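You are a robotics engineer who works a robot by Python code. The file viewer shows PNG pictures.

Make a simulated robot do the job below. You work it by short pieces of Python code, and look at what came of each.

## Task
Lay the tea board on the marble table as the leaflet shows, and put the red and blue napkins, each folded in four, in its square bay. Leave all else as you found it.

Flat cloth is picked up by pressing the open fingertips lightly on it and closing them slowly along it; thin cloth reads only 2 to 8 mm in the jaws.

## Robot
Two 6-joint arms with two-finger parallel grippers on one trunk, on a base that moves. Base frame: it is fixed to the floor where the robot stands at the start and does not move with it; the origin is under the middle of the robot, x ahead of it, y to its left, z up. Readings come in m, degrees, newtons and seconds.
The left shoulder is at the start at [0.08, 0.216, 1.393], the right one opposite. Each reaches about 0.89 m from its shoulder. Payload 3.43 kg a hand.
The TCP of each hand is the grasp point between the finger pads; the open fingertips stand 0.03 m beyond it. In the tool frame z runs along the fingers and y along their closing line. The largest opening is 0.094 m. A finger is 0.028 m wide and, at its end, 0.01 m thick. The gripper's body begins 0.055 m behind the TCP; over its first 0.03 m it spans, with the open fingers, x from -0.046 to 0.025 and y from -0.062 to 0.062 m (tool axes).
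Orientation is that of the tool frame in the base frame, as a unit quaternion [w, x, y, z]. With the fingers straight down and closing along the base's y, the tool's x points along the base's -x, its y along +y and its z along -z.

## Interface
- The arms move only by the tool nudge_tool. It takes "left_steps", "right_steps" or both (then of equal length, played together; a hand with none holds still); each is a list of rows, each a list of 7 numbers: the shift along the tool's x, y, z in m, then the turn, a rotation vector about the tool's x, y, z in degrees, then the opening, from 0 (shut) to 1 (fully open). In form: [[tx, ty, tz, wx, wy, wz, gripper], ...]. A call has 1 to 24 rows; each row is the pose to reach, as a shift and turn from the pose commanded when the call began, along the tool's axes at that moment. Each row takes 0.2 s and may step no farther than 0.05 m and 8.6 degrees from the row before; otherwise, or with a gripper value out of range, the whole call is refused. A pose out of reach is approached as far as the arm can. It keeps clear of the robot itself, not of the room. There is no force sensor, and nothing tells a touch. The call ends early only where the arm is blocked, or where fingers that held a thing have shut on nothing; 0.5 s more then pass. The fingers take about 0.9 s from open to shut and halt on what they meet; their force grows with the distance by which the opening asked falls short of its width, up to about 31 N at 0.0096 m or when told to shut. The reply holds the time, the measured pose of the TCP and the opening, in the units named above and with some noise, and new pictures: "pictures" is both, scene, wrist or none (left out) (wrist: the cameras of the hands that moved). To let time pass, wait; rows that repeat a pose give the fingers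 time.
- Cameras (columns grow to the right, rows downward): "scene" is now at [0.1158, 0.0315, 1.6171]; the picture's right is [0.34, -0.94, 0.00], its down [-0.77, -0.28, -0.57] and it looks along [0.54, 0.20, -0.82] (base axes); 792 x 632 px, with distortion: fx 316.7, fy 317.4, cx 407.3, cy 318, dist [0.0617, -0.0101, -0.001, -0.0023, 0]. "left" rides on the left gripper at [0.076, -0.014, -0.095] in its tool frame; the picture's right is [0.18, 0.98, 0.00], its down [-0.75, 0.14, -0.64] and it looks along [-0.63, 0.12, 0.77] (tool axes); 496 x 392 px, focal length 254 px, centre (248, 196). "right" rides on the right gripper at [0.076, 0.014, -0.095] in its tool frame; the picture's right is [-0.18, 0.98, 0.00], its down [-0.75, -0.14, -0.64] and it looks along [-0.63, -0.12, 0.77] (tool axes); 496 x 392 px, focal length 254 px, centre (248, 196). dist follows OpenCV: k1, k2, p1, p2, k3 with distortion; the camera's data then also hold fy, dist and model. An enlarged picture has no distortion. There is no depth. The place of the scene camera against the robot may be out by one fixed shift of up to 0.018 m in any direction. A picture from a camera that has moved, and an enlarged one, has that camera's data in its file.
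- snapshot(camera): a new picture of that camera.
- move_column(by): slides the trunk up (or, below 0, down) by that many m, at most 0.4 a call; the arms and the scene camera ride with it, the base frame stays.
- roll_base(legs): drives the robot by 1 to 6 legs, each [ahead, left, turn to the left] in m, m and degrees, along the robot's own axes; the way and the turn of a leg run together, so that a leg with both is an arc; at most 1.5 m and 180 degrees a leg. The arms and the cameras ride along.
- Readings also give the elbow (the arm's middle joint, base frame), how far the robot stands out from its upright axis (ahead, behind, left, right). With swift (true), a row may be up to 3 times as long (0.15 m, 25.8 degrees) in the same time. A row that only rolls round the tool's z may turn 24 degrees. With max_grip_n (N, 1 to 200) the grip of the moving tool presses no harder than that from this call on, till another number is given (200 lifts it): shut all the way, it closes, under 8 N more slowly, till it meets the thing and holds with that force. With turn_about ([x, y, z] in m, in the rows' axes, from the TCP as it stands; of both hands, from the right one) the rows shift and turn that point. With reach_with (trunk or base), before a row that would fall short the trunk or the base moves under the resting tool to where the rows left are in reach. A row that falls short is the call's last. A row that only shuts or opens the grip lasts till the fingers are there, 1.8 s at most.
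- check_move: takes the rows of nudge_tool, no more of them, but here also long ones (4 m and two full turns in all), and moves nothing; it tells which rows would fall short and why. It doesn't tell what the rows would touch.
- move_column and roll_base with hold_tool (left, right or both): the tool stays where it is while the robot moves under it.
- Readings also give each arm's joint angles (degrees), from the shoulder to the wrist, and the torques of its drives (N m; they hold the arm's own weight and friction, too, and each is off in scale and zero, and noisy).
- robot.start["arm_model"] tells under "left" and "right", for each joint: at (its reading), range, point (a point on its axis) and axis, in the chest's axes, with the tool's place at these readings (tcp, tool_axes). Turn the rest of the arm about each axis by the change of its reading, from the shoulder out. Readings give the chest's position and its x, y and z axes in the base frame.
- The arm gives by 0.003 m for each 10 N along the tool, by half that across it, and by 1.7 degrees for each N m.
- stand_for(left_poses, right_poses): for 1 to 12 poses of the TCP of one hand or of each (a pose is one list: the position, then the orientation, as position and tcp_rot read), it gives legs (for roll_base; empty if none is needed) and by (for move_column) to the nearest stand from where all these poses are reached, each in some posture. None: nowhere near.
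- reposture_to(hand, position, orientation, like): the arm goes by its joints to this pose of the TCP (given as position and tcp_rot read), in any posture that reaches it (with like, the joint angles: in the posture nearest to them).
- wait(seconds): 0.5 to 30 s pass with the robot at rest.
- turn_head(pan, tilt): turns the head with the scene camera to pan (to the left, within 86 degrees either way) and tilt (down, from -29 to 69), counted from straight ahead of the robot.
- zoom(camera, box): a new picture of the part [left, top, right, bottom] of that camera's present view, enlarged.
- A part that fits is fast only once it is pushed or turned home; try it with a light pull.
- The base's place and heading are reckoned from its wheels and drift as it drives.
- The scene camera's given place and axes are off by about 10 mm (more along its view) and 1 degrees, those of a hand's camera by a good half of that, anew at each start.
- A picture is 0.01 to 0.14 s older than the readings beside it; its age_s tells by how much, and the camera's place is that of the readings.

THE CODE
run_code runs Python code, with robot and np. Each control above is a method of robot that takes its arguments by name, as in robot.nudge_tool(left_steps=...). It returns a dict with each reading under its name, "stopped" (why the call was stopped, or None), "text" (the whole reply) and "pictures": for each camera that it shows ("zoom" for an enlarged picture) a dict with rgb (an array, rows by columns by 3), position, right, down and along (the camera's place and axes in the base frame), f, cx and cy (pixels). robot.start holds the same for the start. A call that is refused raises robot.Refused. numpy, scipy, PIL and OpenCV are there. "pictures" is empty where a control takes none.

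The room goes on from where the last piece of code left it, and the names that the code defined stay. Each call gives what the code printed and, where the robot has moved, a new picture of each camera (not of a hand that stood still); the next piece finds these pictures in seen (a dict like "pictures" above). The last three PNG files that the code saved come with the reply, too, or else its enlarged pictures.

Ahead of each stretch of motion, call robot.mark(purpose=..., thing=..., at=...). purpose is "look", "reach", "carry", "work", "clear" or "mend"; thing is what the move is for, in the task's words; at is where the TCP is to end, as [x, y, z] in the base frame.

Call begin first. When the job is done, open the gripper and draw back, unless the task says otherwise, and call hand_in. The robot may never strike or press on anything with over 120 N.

Request:
begin()

```text
The code runs in /workdir/runs/start0.
clock: 0.0
left_position: [0.4194, 0.2713, 0.9282]
left_tcp_rot: [0.003, 0.0, 1.0, 0.001]
left_width: 0.094
left_joint angles: [9.3, 0.5, 0.0, 115.0, 0.0, -115.1, -9.3]
left_joint torques: [1.02, 8.26, 0.62, 8.08, 0.05, 0.11, 0.06]
left_elbow: [0.119, 0.222, 1.031]
right_position: [0.529, -0.0482, 0.9366]
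right_tcp_rot: [0.0, 0.0, 1.0, 0.0]
right_width: 0.094
right_joint angles: [-20.4, 21.6, 0.0, 88.2, 0.0, -109.8, 20.4]
right_joint torques: [-0.14, 16.36, -0.31, 6.59, 0.05, -0.1, 0.08]
right_elbow: [0.237, -0.157, 1.069]
trunk travel left (down, up): [-0.724, 0.116]
robot x, y, heading: [0.0024, -0.0046, 0.2]
stands out: [0.58, 0.33, 0.33, 0.3]
chest position: [0.0003, 0.0001, 1.3925]
chest axes: [[1.0, 0.0, -0.0002], [0.0, 1.0, 0.0], [0.0002, 0.0, 1.0]]
head pan, tilt: [20.2, 55.0]
at 0 s; pictures: scene, right, left
```

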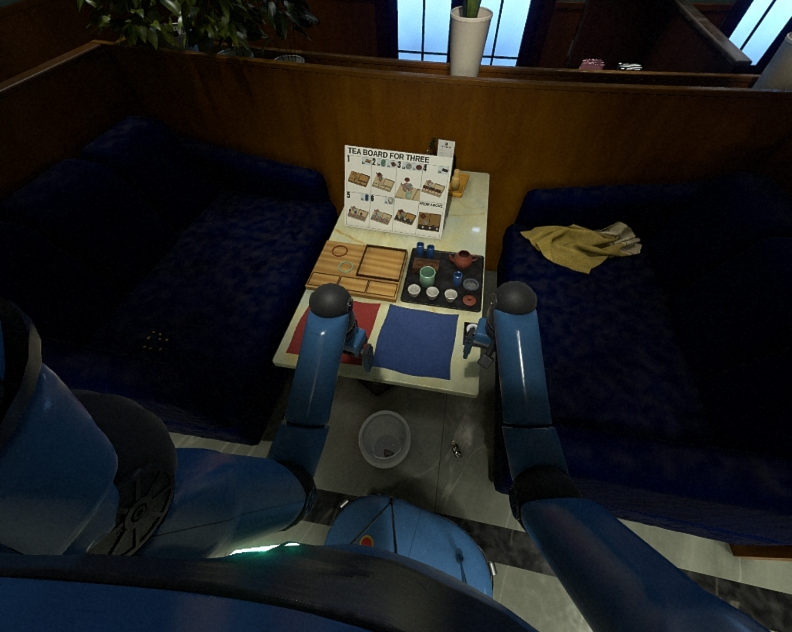

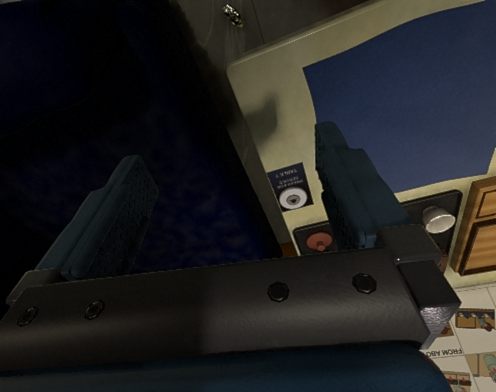

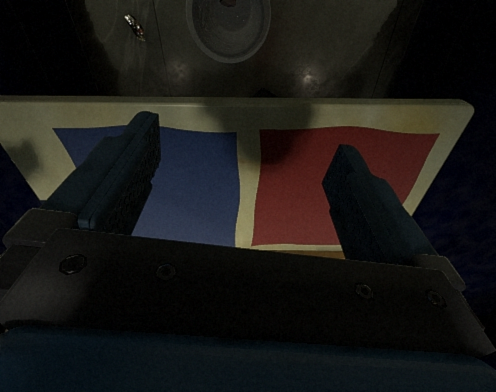

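```python
from PIL import Image
import os
def sv(p,name):
    Image.fromarray(p['rgb']).save(name)
def zm(cam,box,name):
    r=robot.zoom(camera=cam,box=box)
    p=r['pictures']['zoom']; sv(p,name); return p
p1=zm('scene',[335,135,465,245],'z1.png')
p2=zm('scene',[295,225,415,315],'z2.png')
p3=zm('scene',[390,232,500,320],'z3.png')
print({k:v for k,v in p1.items() if k!='rgb'}, p1['rgb'].shape)
print(robot.start.keys())
print(robot.start['arm_model'])
```

```text
{'position': array([0.1158, 0.0315, 1.6171]), 'right': array([ 0.3445, -0.9388,  0.    ]), 'down': array([-0.7692, -0.2822, -0.5734]), 'along': array([ 0.5382,  0.1975, -0.8193]), 'f': 1876.4, 'cx': 438.0, 'cy': 1060.2, 'age_s': 0.027} (632, 792, 3)
dict_keys(['stopped', 'text', 'clock', 'left_position', 'left_tcp_rot', 'left_width', 'left_joint angles', 'left_joint torques', 'left_elbow', 'right_position', 'right_tcp_rot', 'right_width', 'right_joint angles', 'right_joint torques', 'right_elbow', 'trunk travel left (down, up)', 'robot x, y, heading', 'stands out', 'chest position', 'chest axes', 'head pan, tilt', 'pictures', 'arm_model'])
{'left': {'at': [9.31, 0.47, 0.0, 114.98, 0.0, -115.12, -9.32], 'range': [[-107.0, 107.0], [-66.0, 124.0], [0.0, 0.0], [2.0, 147.0], [-164.0, 164.0], [-115.0, 115.0], [-172.0, 172.0]], 'point': [[0.0797, 0.2156, 0.1021], [0.0797, 0.2156, 0.0002], [0.0806, 0.2157, -0.1085], [0.1192, 0.222, -0.3619], [0.2255, 0.2395, -0.3516], [0.4179, 0.271, -0.2588], [0.4183, 0.2711, -0.3288]], 'axis': [[-0.0002, 0.0, 1.0], [0.1617, -0.9868, 0.0], [0.0, 0.0, 0.0], [0.1617, -0.9868, 0.0], [-0.891, -0.146, -0.4298], [0.1618, -0.9868, -0.0001], [-0.0057, -0.001, 1.0]], 'slides': [False, False, False, False, False, False, False], 'tcp': [0.419, 0.2712, -0.4638], 'tool_axes': [[-1.0, 0.0003, -0.0057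], [0.0003, 1.0, 0.001], [0.0057, 0.001, -1.0]]}, 'right': {'at': [-20.45, 21.58, 0.0, 88.2, 0.02, -109.79, 20.43], 'range': [[-107.0, 107.0], [-66.0, 124.0], [0.0, 0.0], [2.0, 147.0], [-164.0, 164.0], [-115.0, 115.0], [-172.0, 172.0]], 'point': [[0.0797, -0.2157, 0.1021], [0.0797, -0.2157, 0.0002], [0.1172, -0.2017, -0.1009], [0.237, -0.1571, -0.3232], [0.3383, -0.1193, -0.3236], [0.5287, -0.0483, -0.2505], [0.5287, -0.0483, -0.3205]], 'axis': [[0.0002, 0.0, -1.0], [0.3493, -0.937, 0.0], [0.0, 0.0, 0.0], [0.3493, -0.937, 0.0], [0.8816, 0.3287, 0.3386], [0.3494, -0.937, -0.0003], [-0.0001, 0.0002, -1.0]], 'slides': [False, False, False, False, False, False, False], 'tcp': [0.5287, -0.0483, -0.4555], 'tool_axes': [[-1.0, -0.0003, 0.0001], [-0.0003, 1.0, 0.0002], [-0.0001, 0.0002, -1.0]]}}
at 0 s; pictures: z1.png, z2.png, z3.png
```

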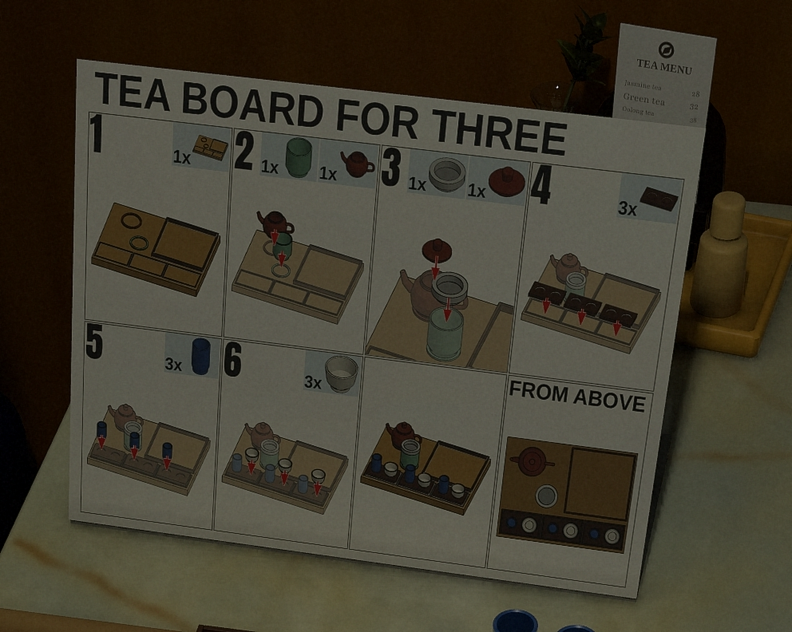

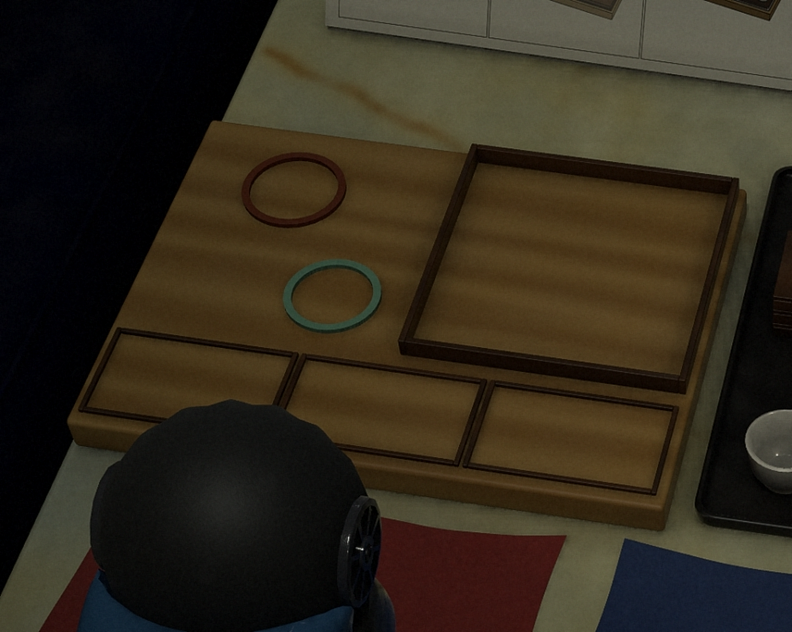

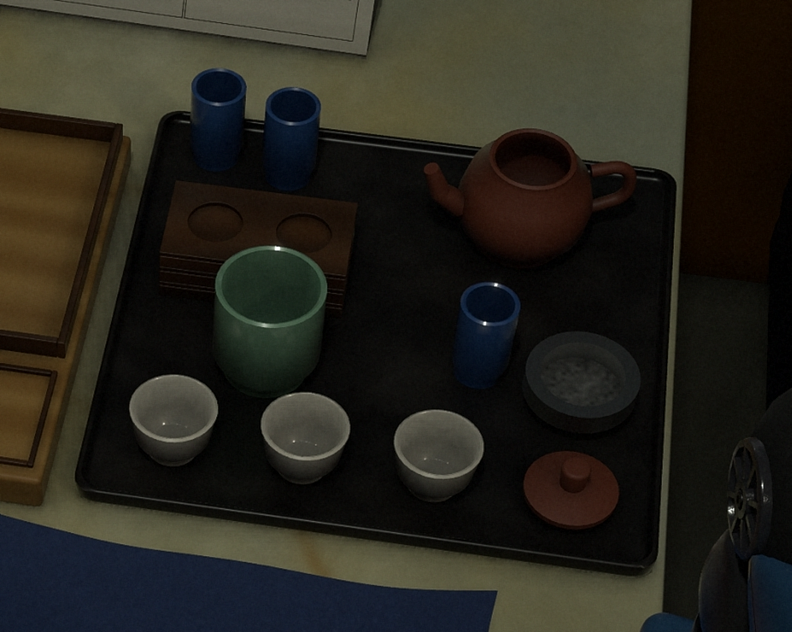

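```python
def zb(cam,box,name,gain=1.0,gam=0.7):
    r=robot.zoom(camera=cam,box=box)
    p=r['pictures']['zoom']
    im=np.clip(((p['rgb']/255.*gain)**gam)*255,0,255).astype(np.uint8)
    Image.fromarray(im).save(name); return p
zb('scene',[345,150,400,195],'z1.png',1.6)
zb('scene',[392,155,452,203],'z2.png',1.6)
zb('scene',[392,192,450,240],'z3.png',1.6)
```

```text
at 0 s; pictures: z1.png, z2.png, z3.png
```

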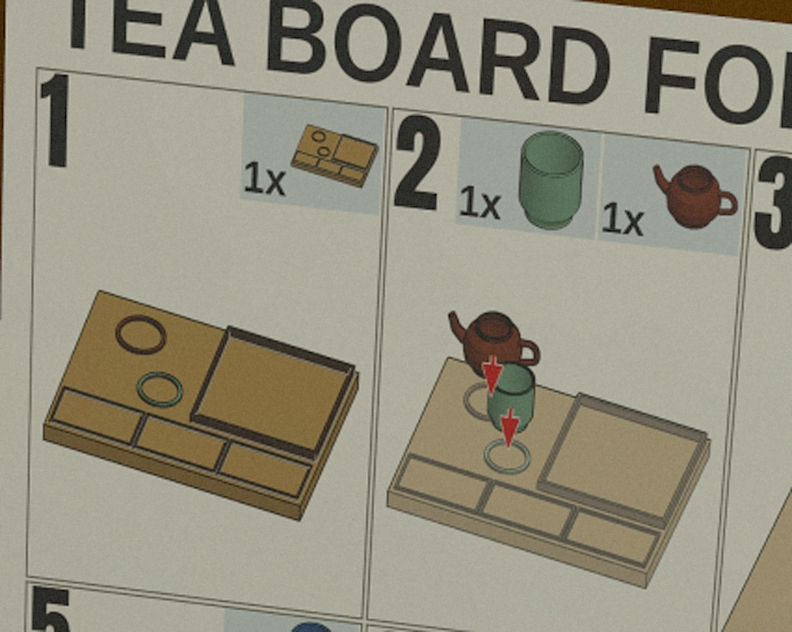

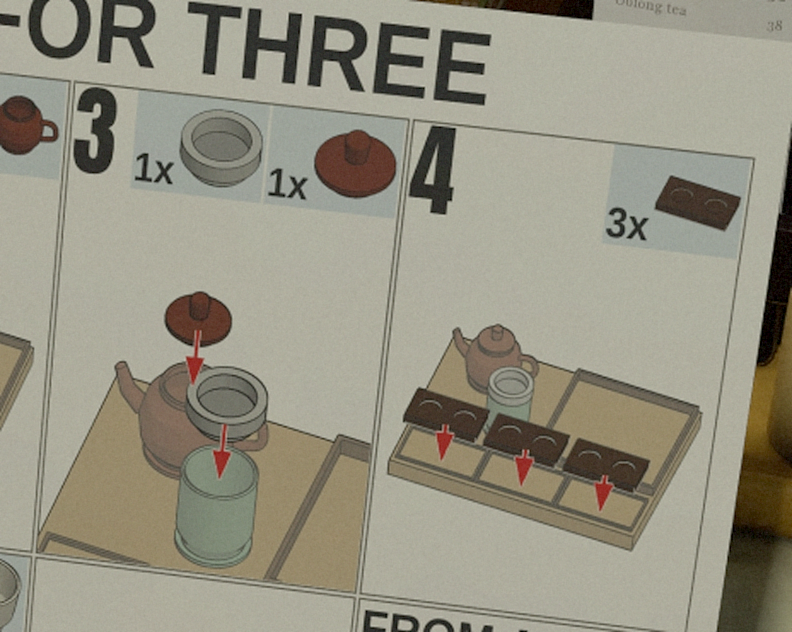

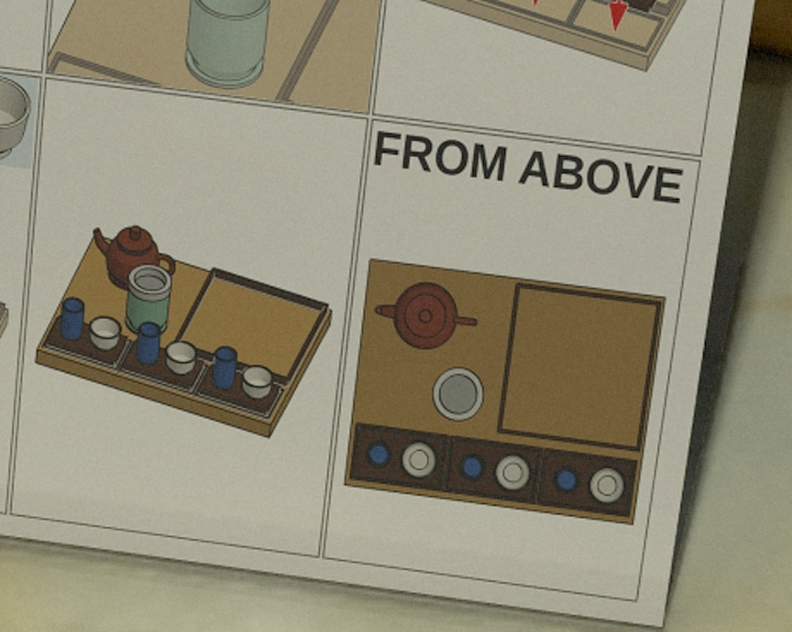

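```python
zb('scene',[343,187,400,233],'z1.png',1.6)
zb('scene',[415,203,447,233],'z2.png',1.6)
zb('scene',[265,225,505,415],'z3.png',1.3)
```

```text
at 0 s; pictures: z1.png, z2.png, z3.png
```

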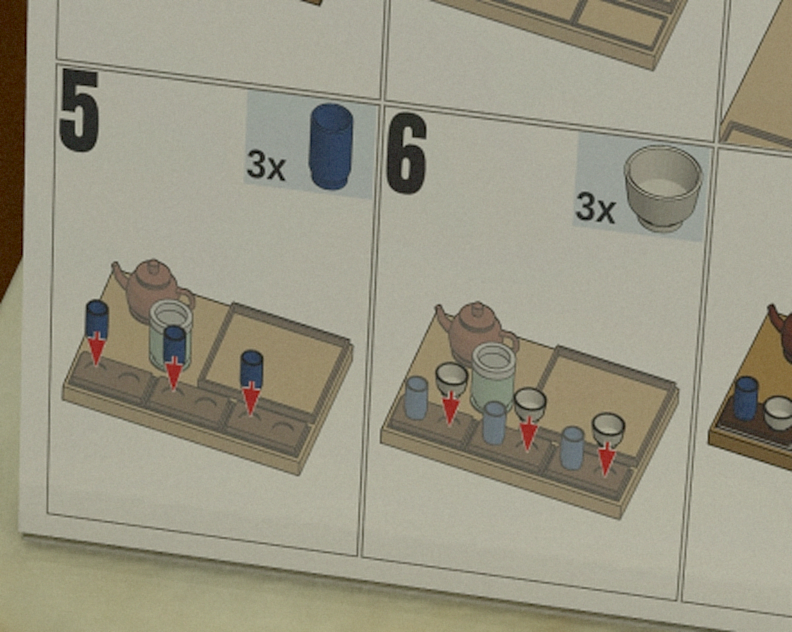

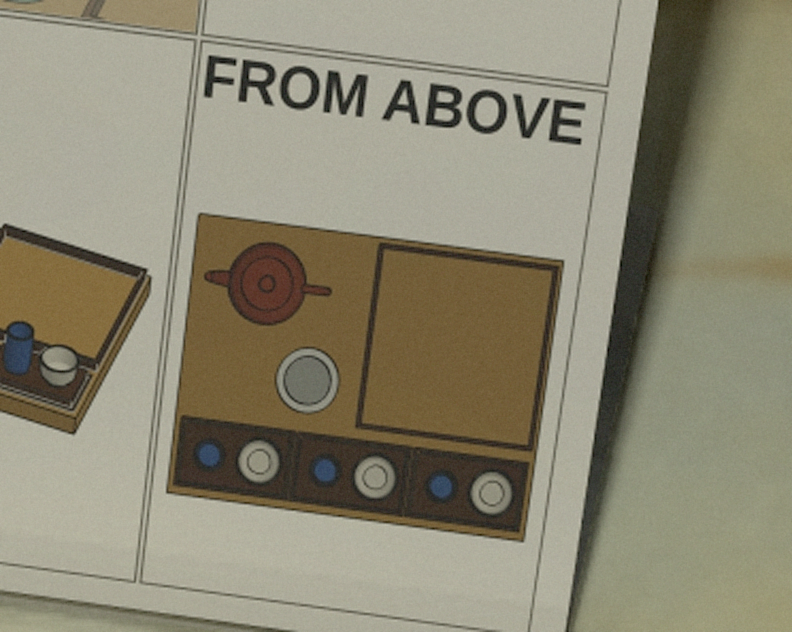

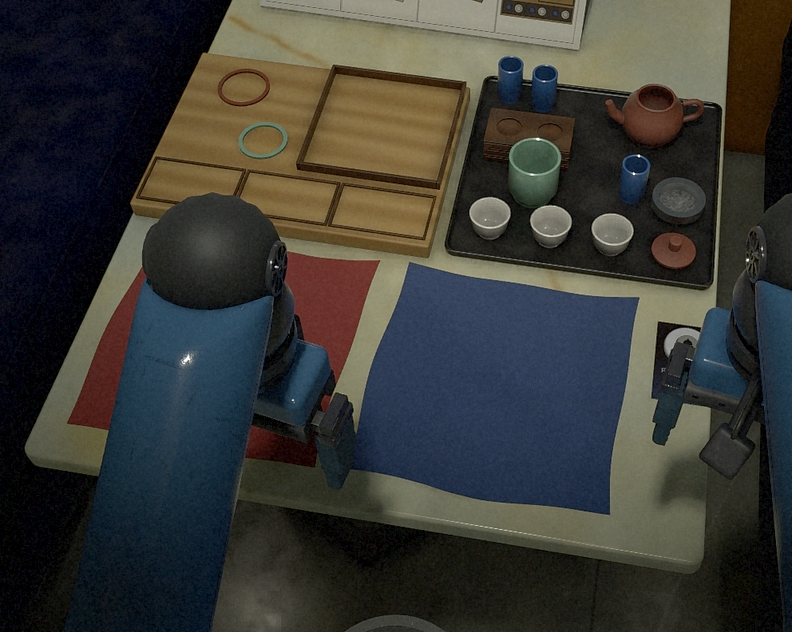

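```python
import cv2, pickle
from scipy.spatial.transform import Rotation as Rot
P={}
def Z(cam,box,name,gain=1.3,gam=0.7):
    p=zb(cam,box,name+'.png',gain,gam); P[name]=p; return p
def ray(p,u,v):
    if 'dist' in p and p.get('dist') is not None:
        K=np.array([[p['f'],0,p['cx']],[0,p.get('fy',p['f']),p['cy']],[0,0,1]])
        x,y=cv2.undistortPoints(np.array([[[u,v]]],float),K,np.array(p['dist'],float))[0,0]
    else:
        x=(u-p['cx'])/p['f']; y=(v-p['cy'])/p['f']
    d=p['along']+x*p['right']+y*p['down']
    return np.array(p['position']),d/np.linalg.norm(d)
def onz(p,u,v,z):
    o,d=ray(p,u,v); return o+d*(z-o[2])/d[2]
def proj(p,X):
    X=np.atleast_2d(X)-p['position']
    M=np.array([p['right'],p['down'],p['along']]).T
    c=X@np.linalg.inv(M).T
    x=c[:,0]/c[:,2]; y=c[:,1]/c[:,2]
    if 'dist' in p and p.get('dist') is not None:
        k1,k2,p1,p2,k3=p['dist']; r2=x*x+y*y; s=1+k1*r2+k2*r2*r2+k3*r2**3
        x,y=x*s+2*p1*x*y+p2*(r2+2*x*x), y*s+p1*(r2+2*y*y)+2*p2*x*y
    return np.c_[x*p['f']+p['cx'],y*p.get('fy',p['f'])+p['cy']]
def tri(obs):
    A=np.zeros((3,3));b=np.zeros(3);rs=[]
    for p,u,v in obs:
        o,d=ray(p,u,v);M=np.eye(3)-np.outer(d,d);A+=M;b+=M@o;rs.append((o,M))
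    X=np.linalg.solve(A,b)
    return X,[round(float(np.linalg.norm(M@(X-o))),4) for o,M in rs]
for k,p in robot.start['pictures'].items():
    print(k,{a:b for a,b in p.items() if a!='rgb'})
Z('right',[220,0,496,280],'r0',1.6)
Z('left',[0,60,260,270],'l0',2)
Z('left',[236,60,496,270],'l1',2)
```

```text
scene {'position': array([0.1158, 0.0315, 1.6171]), 'right': array([ 0.3445, -0.9388,  0.    ]), 'down': array([-0.7692, -0.2822, -0.5734]), 'along': array([ 0.5382,  0.1975, -0.8193]), 'f': 316.7, 'cx': 407.3, 'cy': 318.0, 'fy': 317.4, 'dist': array([ 0.0617, -0.0101, -0.001 , -0.0023,  0.    ]), 'model': 'radial', 'age_s': 0.027}
right {'position': array([ 0.4529, -0.0341,  1.0304]), 'right': array([1.820e-01, 9.833e-01, 2.000e-04]), 'down': array([ 0.7543, -0.1398,  0.6415]), 'along': array([ 0.6308, -0.1166, -0.7671]), 'f': 254.5, 'cx': 248.0, 'cy': 196.0, 'age_s': 0.043}
left {'position': array([0.3417, 0.2572, 1.0236]), 'right': array([-0.1855,  0.9827, -0.    ]), 'down': array([0.7499, 0.1416, 0.6462]), 'along': array([ 0.6349,  0.1199, -0.7631]), 'f': 254.5, 'cx': 248.0, 'cy': 196.0, 'age_s': 0.028}
at 0 s; pictures: r0.png, l0.png, l1.png
```

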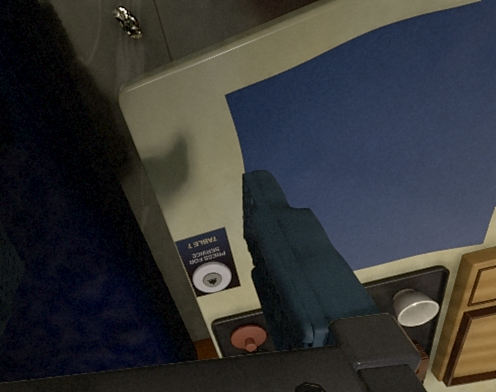

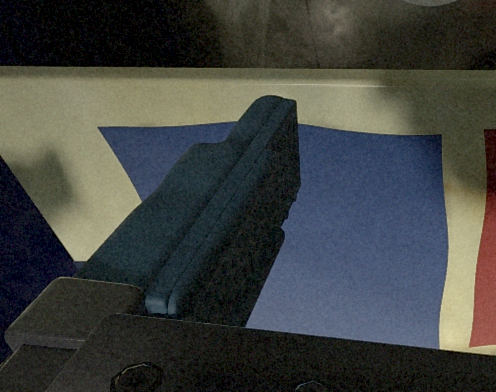

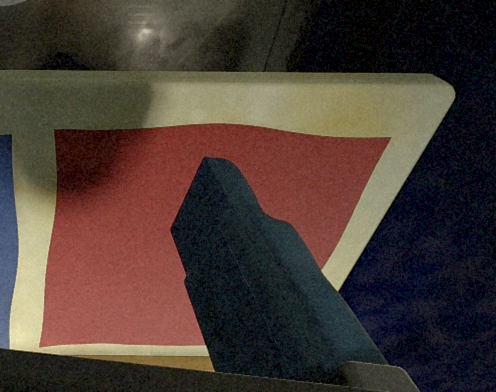

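```python
s3=Z('scene',[265,225,505,415],'s3')
r0,l0,l1=P['r0'],P['l0'],P['l1']
print('blue near right',tri([(s3,609.5,513.5),(r0,225,95),(l0,97.5,127)]))
print(' r-l',tri([(r0,225,95),(l0,97.5,127)]))
print(' s-l',tri([(s3,609.5,513.5),(l0,97.5,127)]))
print(' s-r',tri([(s3,609.5,513.5),(r0,225,95)]))
print('blue far left',tri([(s3,409.5,263.5),(r0,482,245)]))
print('red near left',tri([(s3,68,423),(l1,391,138)]))
print('red far right',tri([(s3,379,261),(l1,39,347)]))
print('lid knob',tri([(s3,676,243),(r0,251,347)]))
```

```text
blue near right (array([0.54085252, 0.03013905, 0.703277  ]), [0.0178, 0.0148, 0.0037])
 r-l (array([0.54481633, 0.01766219, 0.69128403]), [0.0018, 0.0018])
 s-l (array([0.52632464, 0.04653358, 0.73168978]), [0.0039, 0.0039])
 s-r (array([0.56652385, 0.03743274, 0.63523773]), [0.0142, 0.0142])
blue far left (array([0.79940422, 0.35222633, 0.64066801]), [0.0037, 0.0037])
red near left (array([0.48287512, 0.62472055, 0.61496964]), [0.0025, 0.0025])
red far right (array([0.72918794, 0.34723338, 0.71475493]), [0.0126, 0.0126])
lid knob (array([0.91063204, 0.05450028, 0.67516149]), [0.0142, 0.0142])
at 0 s; pictures: s3.png
```

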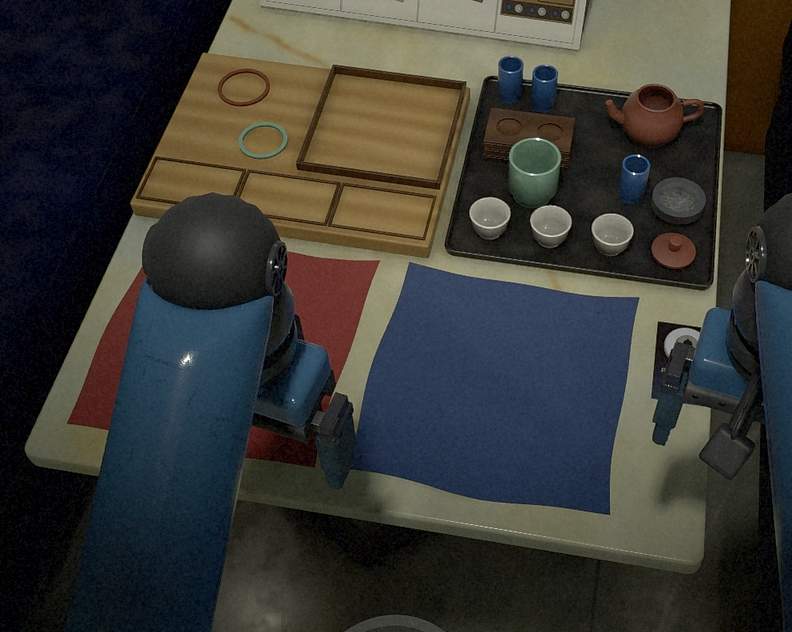

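```python
S0=robot.start['pictures']['scene']
np.set_printoptions(precision=4,suppress=True)
for n,(u,v) in dict(tabNL=(25,455),tabNR=(700,565),blueNR=(609.5,513.5),blueFR=(639,297.5),blueFL=(409.5,263.5),redFR=(379,261),redNL=(68,423),boardNR=(430,255),boardNL=(133,213),boardFL=(203,56),boardFR=(469,92),trayNL=(446,255),trayNR=(712,288),trayFR=(722,105),ringR=(243,88),ringG=(263,141)).items():
    print(n,onz(s3,u,v,0.72))
for n,(u,v,z) in dict(bintop=(385,438,0.28),binbot=(390,440,0.0),benchL=(258,440,0.45),benchR=(497,490,0.45),benchR0=(497,490,0.0),key=(456,450,0)).items():
    print(n,onz(S0,u,v,z))
Z('scene',[230,360,560,632],'floor',2.0,0.6)
Z('scene',[290,280,400,380],'lh',1.6)
Z('scene',[440,280,540,380],'rh',1.6)
```

```text
tabNL [0.4031 0.5826 0.72  ]
tabNR [ 0.5163 -0.0412  0.72  ]
blueNR [0.5361 0.0475 0.72  ]
blueFR [0.781  0.0845 0.72  ]
blueFL [0.7399 0.3265 0.72  ]
redFR [0.7318 0.3584 0.72  ]
redNL [0.4468 0.5633 0.72  ]
boardNR [0.7582 0.3101 0.72  ]
boardNL [0.6997 0.6404 0.72  ]
boardFL [0.9533 0.6899 0.72  ]
boardFR [1.0075 0.3566 0.72  ]
trayNL [0.7641 0.2939 0.72  ]
trayNR [0.8194 0.0156 0.72  ]
trayFR [1.0911 0.0641 0.72  ]
ringR [0.9193 0.6169 0.72  ]
ringG [0.848  0.5543 0.72  ]
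bintop [0.4076 0.2343 0.28  ]
binbot [0.4684 0.2503 0.    ]
benchL [0.2172 0.6218 0.45  ]
benchR [ 0.3491 -0.1912  0.45  ]
benchR0 [ 0.439 -0.277  0.   ]
key [ 0.5355 -0.0636  0.    ]
at 0 s; pictures: floor.png, lh.png, rh.png
```

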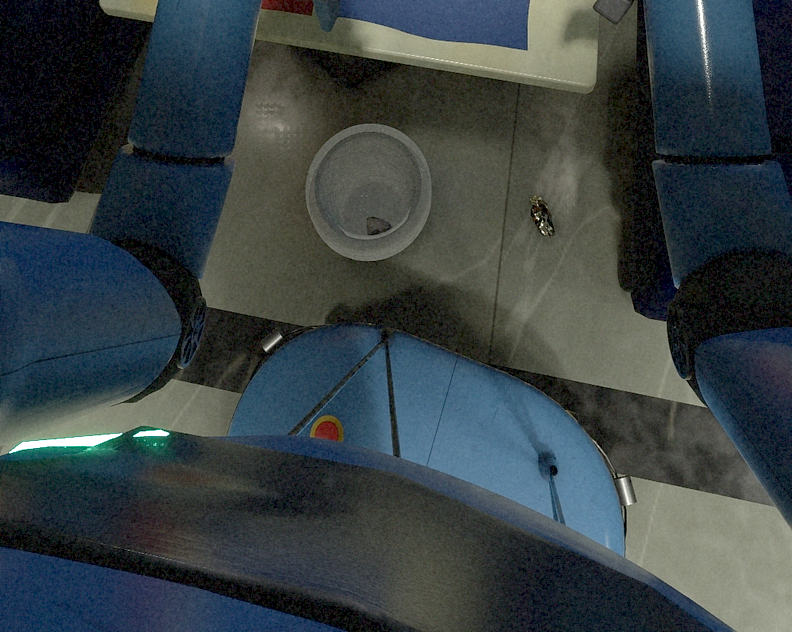

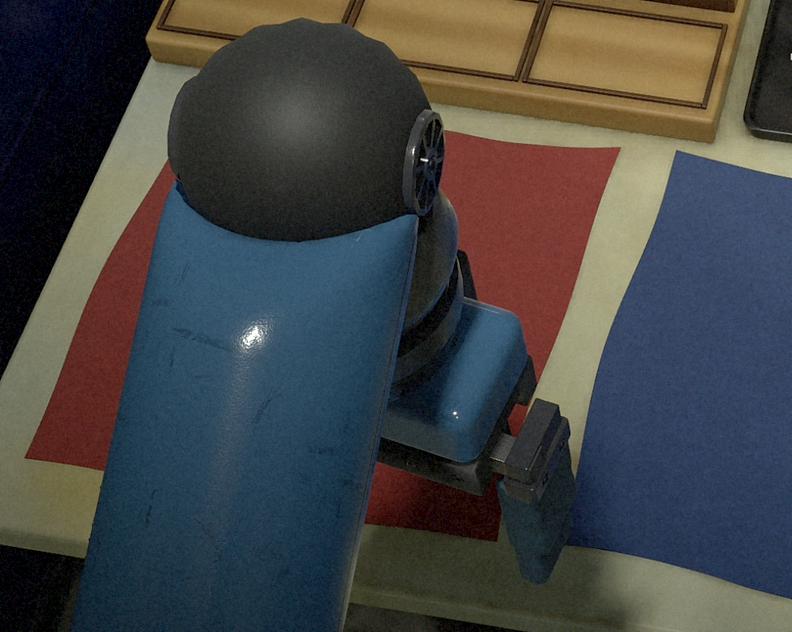

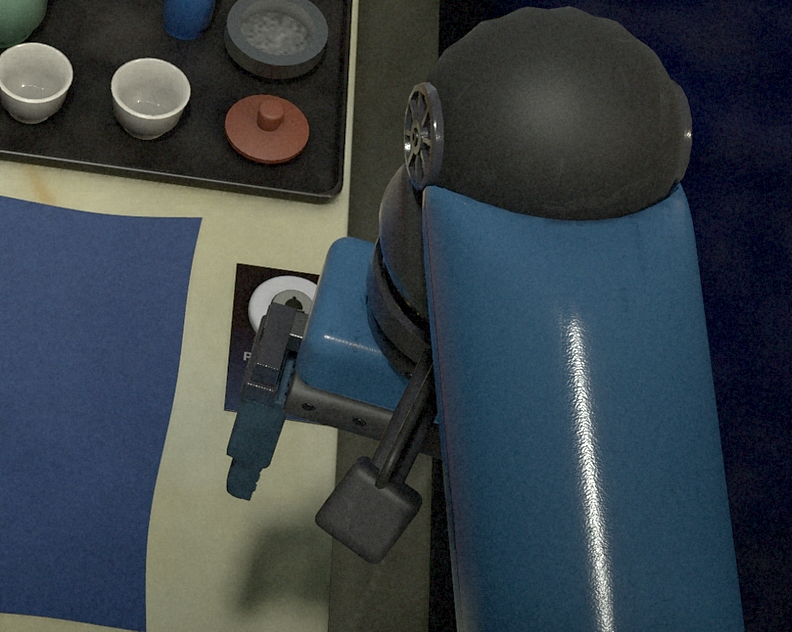

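```python
fl=P['floor']
L0=robot.start['pictures']['left']; R0=robot.start['pictures']['right']
for z in (0.15,0.25,0.35):
    print(z,[onz(fl,u,v,z)[:2].round(3).tolist() for u,v in [(230,435),(250,375),(290,335),(340,324),(385,327),(460,350),(520,375),(575,415),(610,470),(625,550)]])
Z('left',[160,0,300,100],'lbin',3,0.6)
Z('scene',[350,400,420,476],'sbin',2.5,0.6)
Q=[0,0,1,0]
def qz(yaw,tilt=0):
    R=Rot.from_euler('z',yaw,degrees=True)*Rot.from_euler('y',-tilt,degrees=True)*Rot.from_quat([0,1,0,0])
    q=R.as_quat(); return [q[3],q[0],q[1],q[2]]
for t in (0,20,40):
    print(t,robot.stand_for(right_poses=[[1.03,0.13,0.76]+qz(10,t)])['text'])
    print(t,robot.stand_for(left_poses=[[1.03,0.13,0.76]+qz(10,t),[0.92,0.62,0.78]+qz(10,t)])['text'])
```

```text
0.15 [[0.018, 0.317], [0.101, 0.325], [0.174, 0.289], [0.218, 0.218], [0.24, 0.145], [0.251, 0.017], [0.251, -0.086], [0.229, -0.182], [0.179, -0.249], [0.094, -0.29]]
0.25 [[0.025, 0.298], [0.102, 0.305], [0.17, 0.271], [0.211, 0.205], [0.231, 0.137], [0.242, 0.018], [0.242, -0.078], [0.222, -0.168], [0.175, -0.23], [0.096, -0.268]]
0.35 [[0.032, 0.278], [0.103, 0.285], [0.166, 0.254], [0.204, 0.192], [0.223, 0.13], [0.233, 0.019], [0.233, -0.07], [0.214, -0.153], [0.171, -0.211], [0.097, -0.246]]
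0 legs: None
by: None
0 legs: None
by: None
20 legs: None
by: None
20 legs: None
by: None
40 legs: [[0.075, 0.0, 0.0], [0.0, 0.0, 60.0]]
by: -0.4
40 legs: None
by: None
at 0 s; pictures: scene, lbin.png, sbin.png
```

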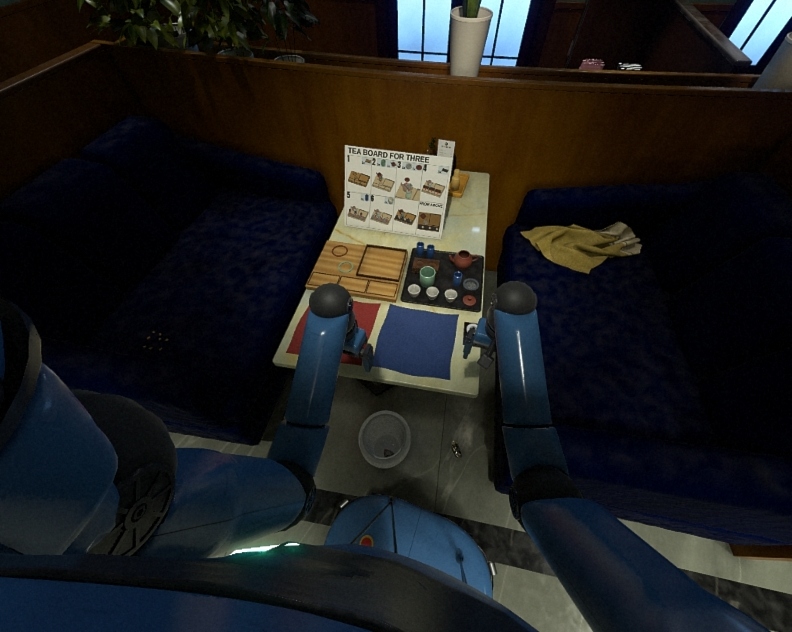

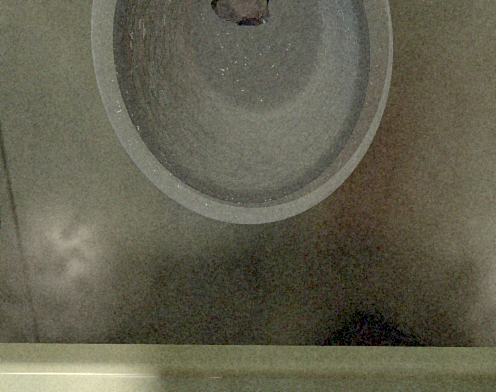

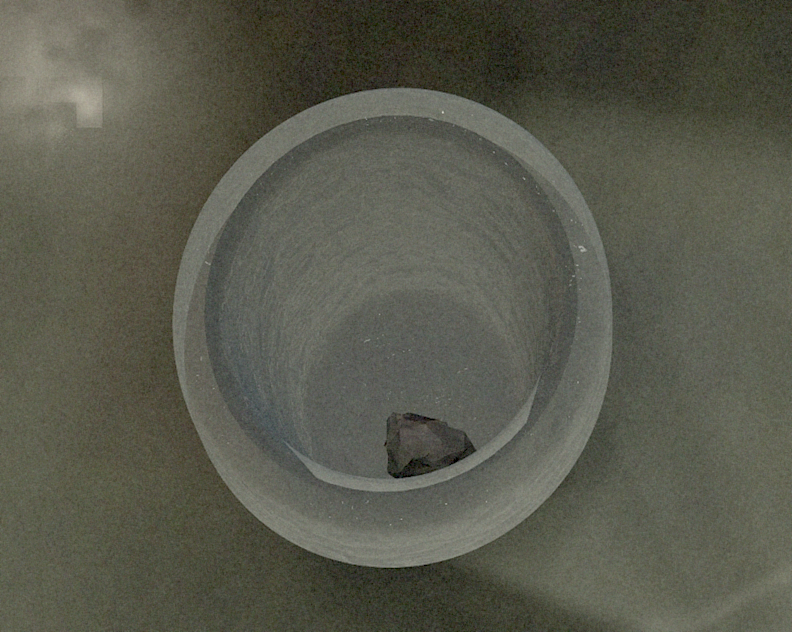

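```python
sb,lb=P['sbin'],P['lbin']
print(tri([(sb,400,88),(lb,250,224)]), tri([(sb,425,445),(lb,240,5)]))
for z in (0.15,0.2,0.25,0.3):
    print(z,[onz(sb,u,v,z)[:2].round(3).tolist() for u,v in [(400,88),(395,568),(173,330),(612,330),(390,490)]],[onz(lb,u,v,z)[:2].round(3).tolist() for u,v in [(250,224),(91,30),(393,50)]])
for x,y in [(0.6,0.15),(0.7,0.15),(0.8,0.15),(0.85,0.15),(0.9,0.15),(0.95,0.15),(1.0,0.15),(0.8,0.6),(0.85,0.6),(0.9,0.6)]:
    a=robot.stand_for(right_poses=[[x,y,0.76]+qz(10,0)]); b=robot.stand_for(left_poses=[[x,y,0.76]+qz(10,0)])
    print(x,y,a['legs'],a['by'],'|',b['legs'],b['by'])
```

```text
(array([0.4751, 0.2474, 0.4253]), [0.0062, 0.0062]) (array([0.39  , 0.214 , 0.1405]), [0.0064, 0.0064])
0.15 [[0.55, 0.299], [0.324, 0.209], [0.39, 0.362], [0.469, 0.146], [0.357, 0.225]] [[0.545, 0.24], [0.432, 0.099], [0.4, 0.334]]
0.2 [[0.536, 0.29], [0.317, 0.203], [0.381, 0.351], [0.457, 0.142], [0.349, 0.218]] [[0.534, 0.241], [0.427, 0.108], [0.397, 0.329]]
0.25 [[0.521, 0.281], [0.31, 0.197], [0.371, 0.339], [0.445, 0.138], [0.34, 0.212]] [[0.522, 0.242], [0.422, 0.117], [0.394, 0.325]]
0.3 [[0.506, 0.272], [0.303, 0.191], [0.362, 0.328], [0.433, 0.134], [0.332, 0.205]] [[0.51, 0.243], [0.416, 0.126], [0.39, 0.321]]
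0.6 0.15 [[0.0, 0.075, 0.0], [0.0, 0.0, 30.0]] -0.2 | [[0.075, -0.075, 0.0]] -0.1
0.7 0.15 [[0.075, 0.0, 0.0], [0.0, 0.0, 60.0]] -0.1 | [[0.075, 0.0, 0.0], [0.0, 0.0, -15.0]] -0.2
0.8 0.15 [[0.075, 0.0, 0.0], [0.0, 0.0, 60.0]] -0.2 | [[0.075, 0.0, 0.0], [0.0, 0.0, -60.0]] -0.2
0.85 0.15 [[0.075, 0.0, 0.0], [0.0, 0.0, 60.0]] -0.2 | [[0.075, 0.0, 0.0], [0.0, 0.0, -30.0]] -0.3
0.9 0.15 None None | [[0.075, 0.0, 0.0], [0.0, 0.0, -60.0]] -0.3
0.95 0.15 None None | None None
1.0 0.15 None None | None None
0.8 0.6 [[0.075, 0.45, 0.0], [0.0, 0.0, 60.0]] -0.2 | [[0.075, 0.45, 0.0], [0.0, 0.0, -60.0]] -0.2
0.85 0.6 None None | [[0.075, 0.45, 0.0], [0.0, 0.0, -30.0]] -0.3
0.9 0.6 None None | None None
at 0 s; pictures: scene
```

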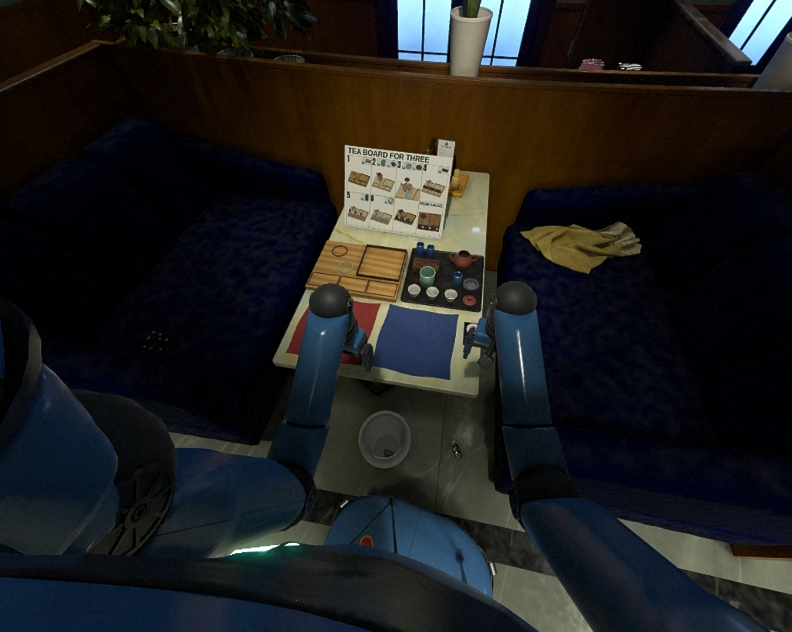

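```python
Z('scene',[120,300,400,520],'fl_l',4,0.5)
Z('scene',[420,330,792,632],'fl_r',4,0.5)
im=np.clip((S0['rgb']/255.*3)**0.55*255,0,255).astype(np.uint8); Image.fromarray(im).resize((1584,1264),Image.LANCZOS).save('S0b.png')
```

```text
at 0 s; pictures: fl_l.png, fl_r.png, S0b.png
```

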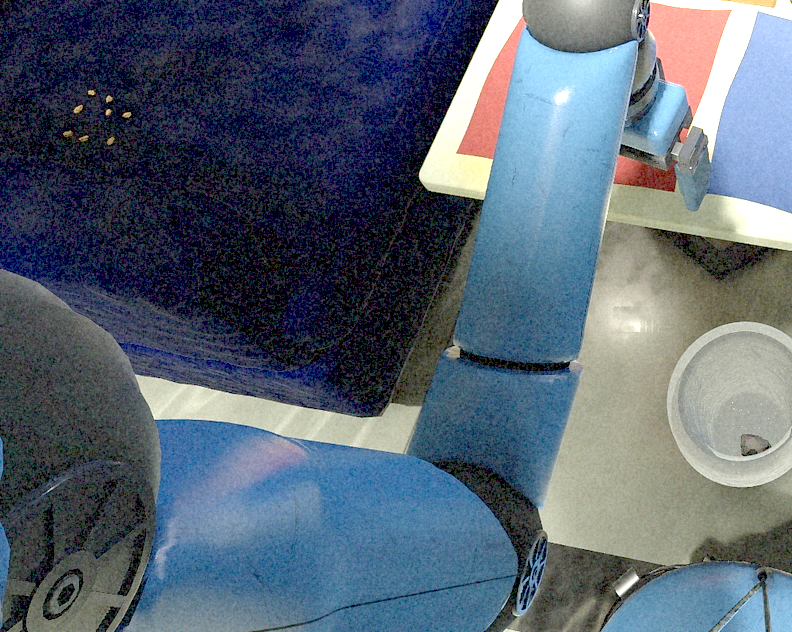

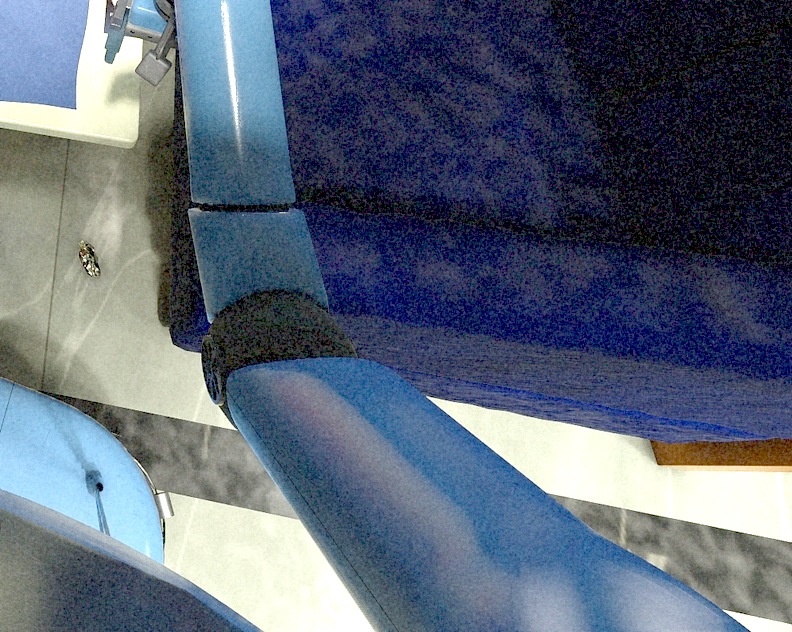

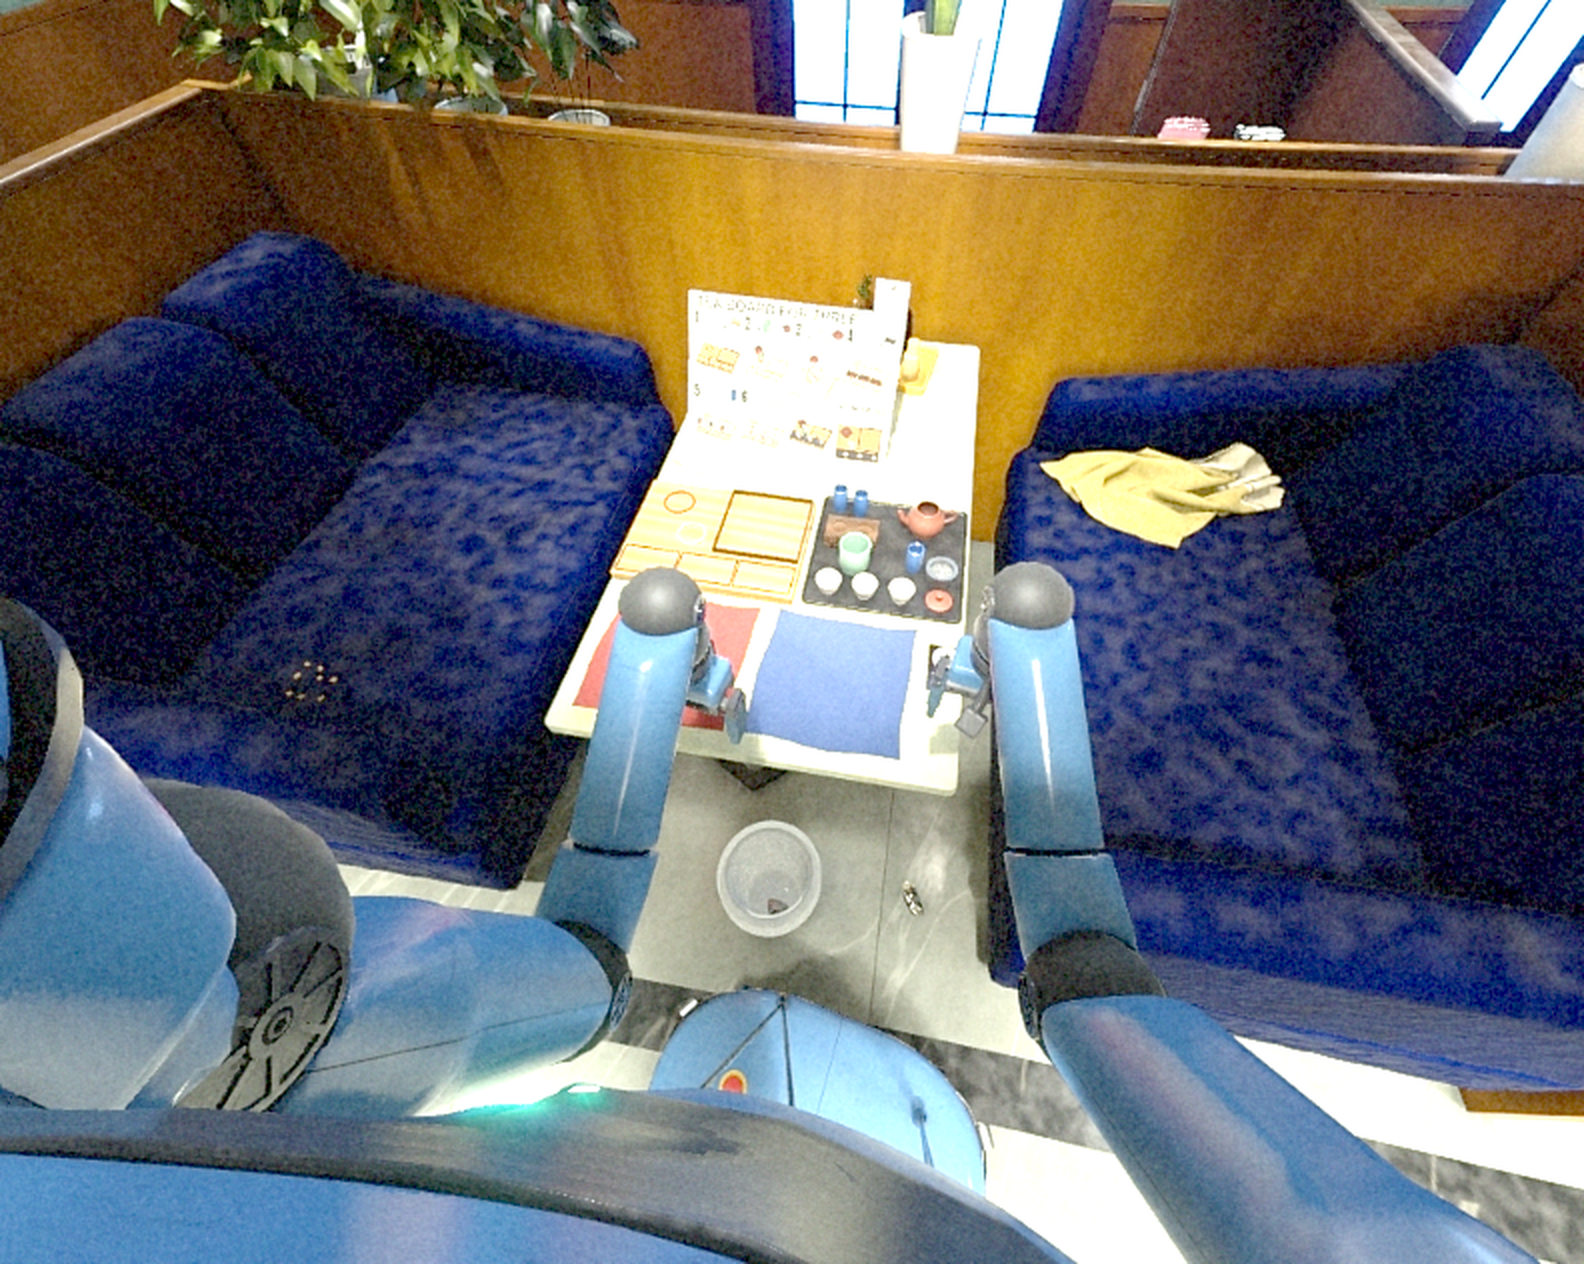

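```python
import time
def mosaic(cam,box,k=4):
    """sharp pinhole picture of a region, from tiles (k = enlargement)"""
    W,H=(792,632) if cam=='scene' else (496,392)
    tw,th=W/k*0.92,H/k*0.92
    nx=int(np.ceil((box[2]-box[0])/tw)); ny=int(np.ceil((box[3]-box[1])/th))
    tiles=[]
    for j in range(ny):
        for i in range(nx):
            cx=box[0]+(i+.5)*(box[2]-box[0])/nx; cy=box[1]+(j+.5)*(box[3]-box[1])/ny
            w,h=W/k,H/k
            l=min(max(cx-w/2,0),W-w); t=min(max(cy-h/2,0),H-h)
            tiles.append(robot.zoom(camera=cam,box=[int(round(l)),int(round(t)),int(round(l+w)),int(round(t+h))])['pictures']['zoom'])
    f=np.mean([t['f'] for t in tiles])
    xs=[((0-t['cx'])/t['f'],(W-1-t['cx'])/t['f'],(0-t['cy'])/t['f'],(H-1-t['cy'])/t['f']) for t in tiles]
    xs=np.array(xs); x0,x1,y0,y1=xs[:,0].min(),xs[:,1].max(),xs[:,2].min(),xs[:,3].max()
    cx,cy=-x0*f,-y0*f; WW,HH=int((x1-x0)*f),int((y1-y0)*f)
    acc=np.zeros((HH,WW,3),np.float32); ws=np.zeros((HH,WW),np.float32)
    wt=np.minimum(np.minimum(np.arange(H)+1,H-np.arange(H))[:,None],np.minimum(np.arange(W)+1,W-np.arange(W))[None,:]).astype(np.float32)
    for t in tiles:
        s=f/t['f']; M=np.array([[s,0,cx-s*t['cx']],[0,s,cy-s*t['cy']]])
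        w=cv2.warpAffine(wt,M,(WW,HH)); a=cv2.warpAffine(t['rgb'].astype(np.float32),M,(WW,HH),borderMode=cv2.BORDER_REPLICATE)
        acc+=a*w[...,None]; ws+=w
    p=dict(rgb=(acc/np.maximum(ws,1e-6)[...,None]).astype(np.uint8),f=f,cx=cx,cy=cy,cam=cam)
    for kk in ('position','right','down','along'): p[kk]=np.mean([t[kk] for t in tiles],0)
    return p
def bright(rgb,gain=1.5,gam=0.65): return np.clip((rgb/255.*gain)**gam*255,0,255).astype(np.uint8)
def show(p,name,gain=1.5,gam=0.65): Image.fromarray(bright(p['rgb'],gain,gam)).save(name+'.png')
t=time.time()
P['S0m']=mosaic('scene',[270,225,510,400],6); print(time.time()-t,P['S0m']['rgb'].shape)
P['R0m']=mosaic('right',[0,0,496,300],3); print(time.time()-t,P['R0m']['rgb'].shape)
P['L0m']=mosaic('left',[0,0,496,280],3); print(time.time()-t,P['L0m']['rgb'].shape)
show(P['S0m'],'S0m');show(P['R0m'],'R0m',2);show(P['L0m'],'L0m',2.5)
```

```text
3.1057868003845215 (1160, 1508, 3)
7.067583799362183 (944, 1484, 3)
11.095309257507324 (893, 1483, 3)
at 0 s; pictures: S0m.png, R0m.png, L0m.png
```

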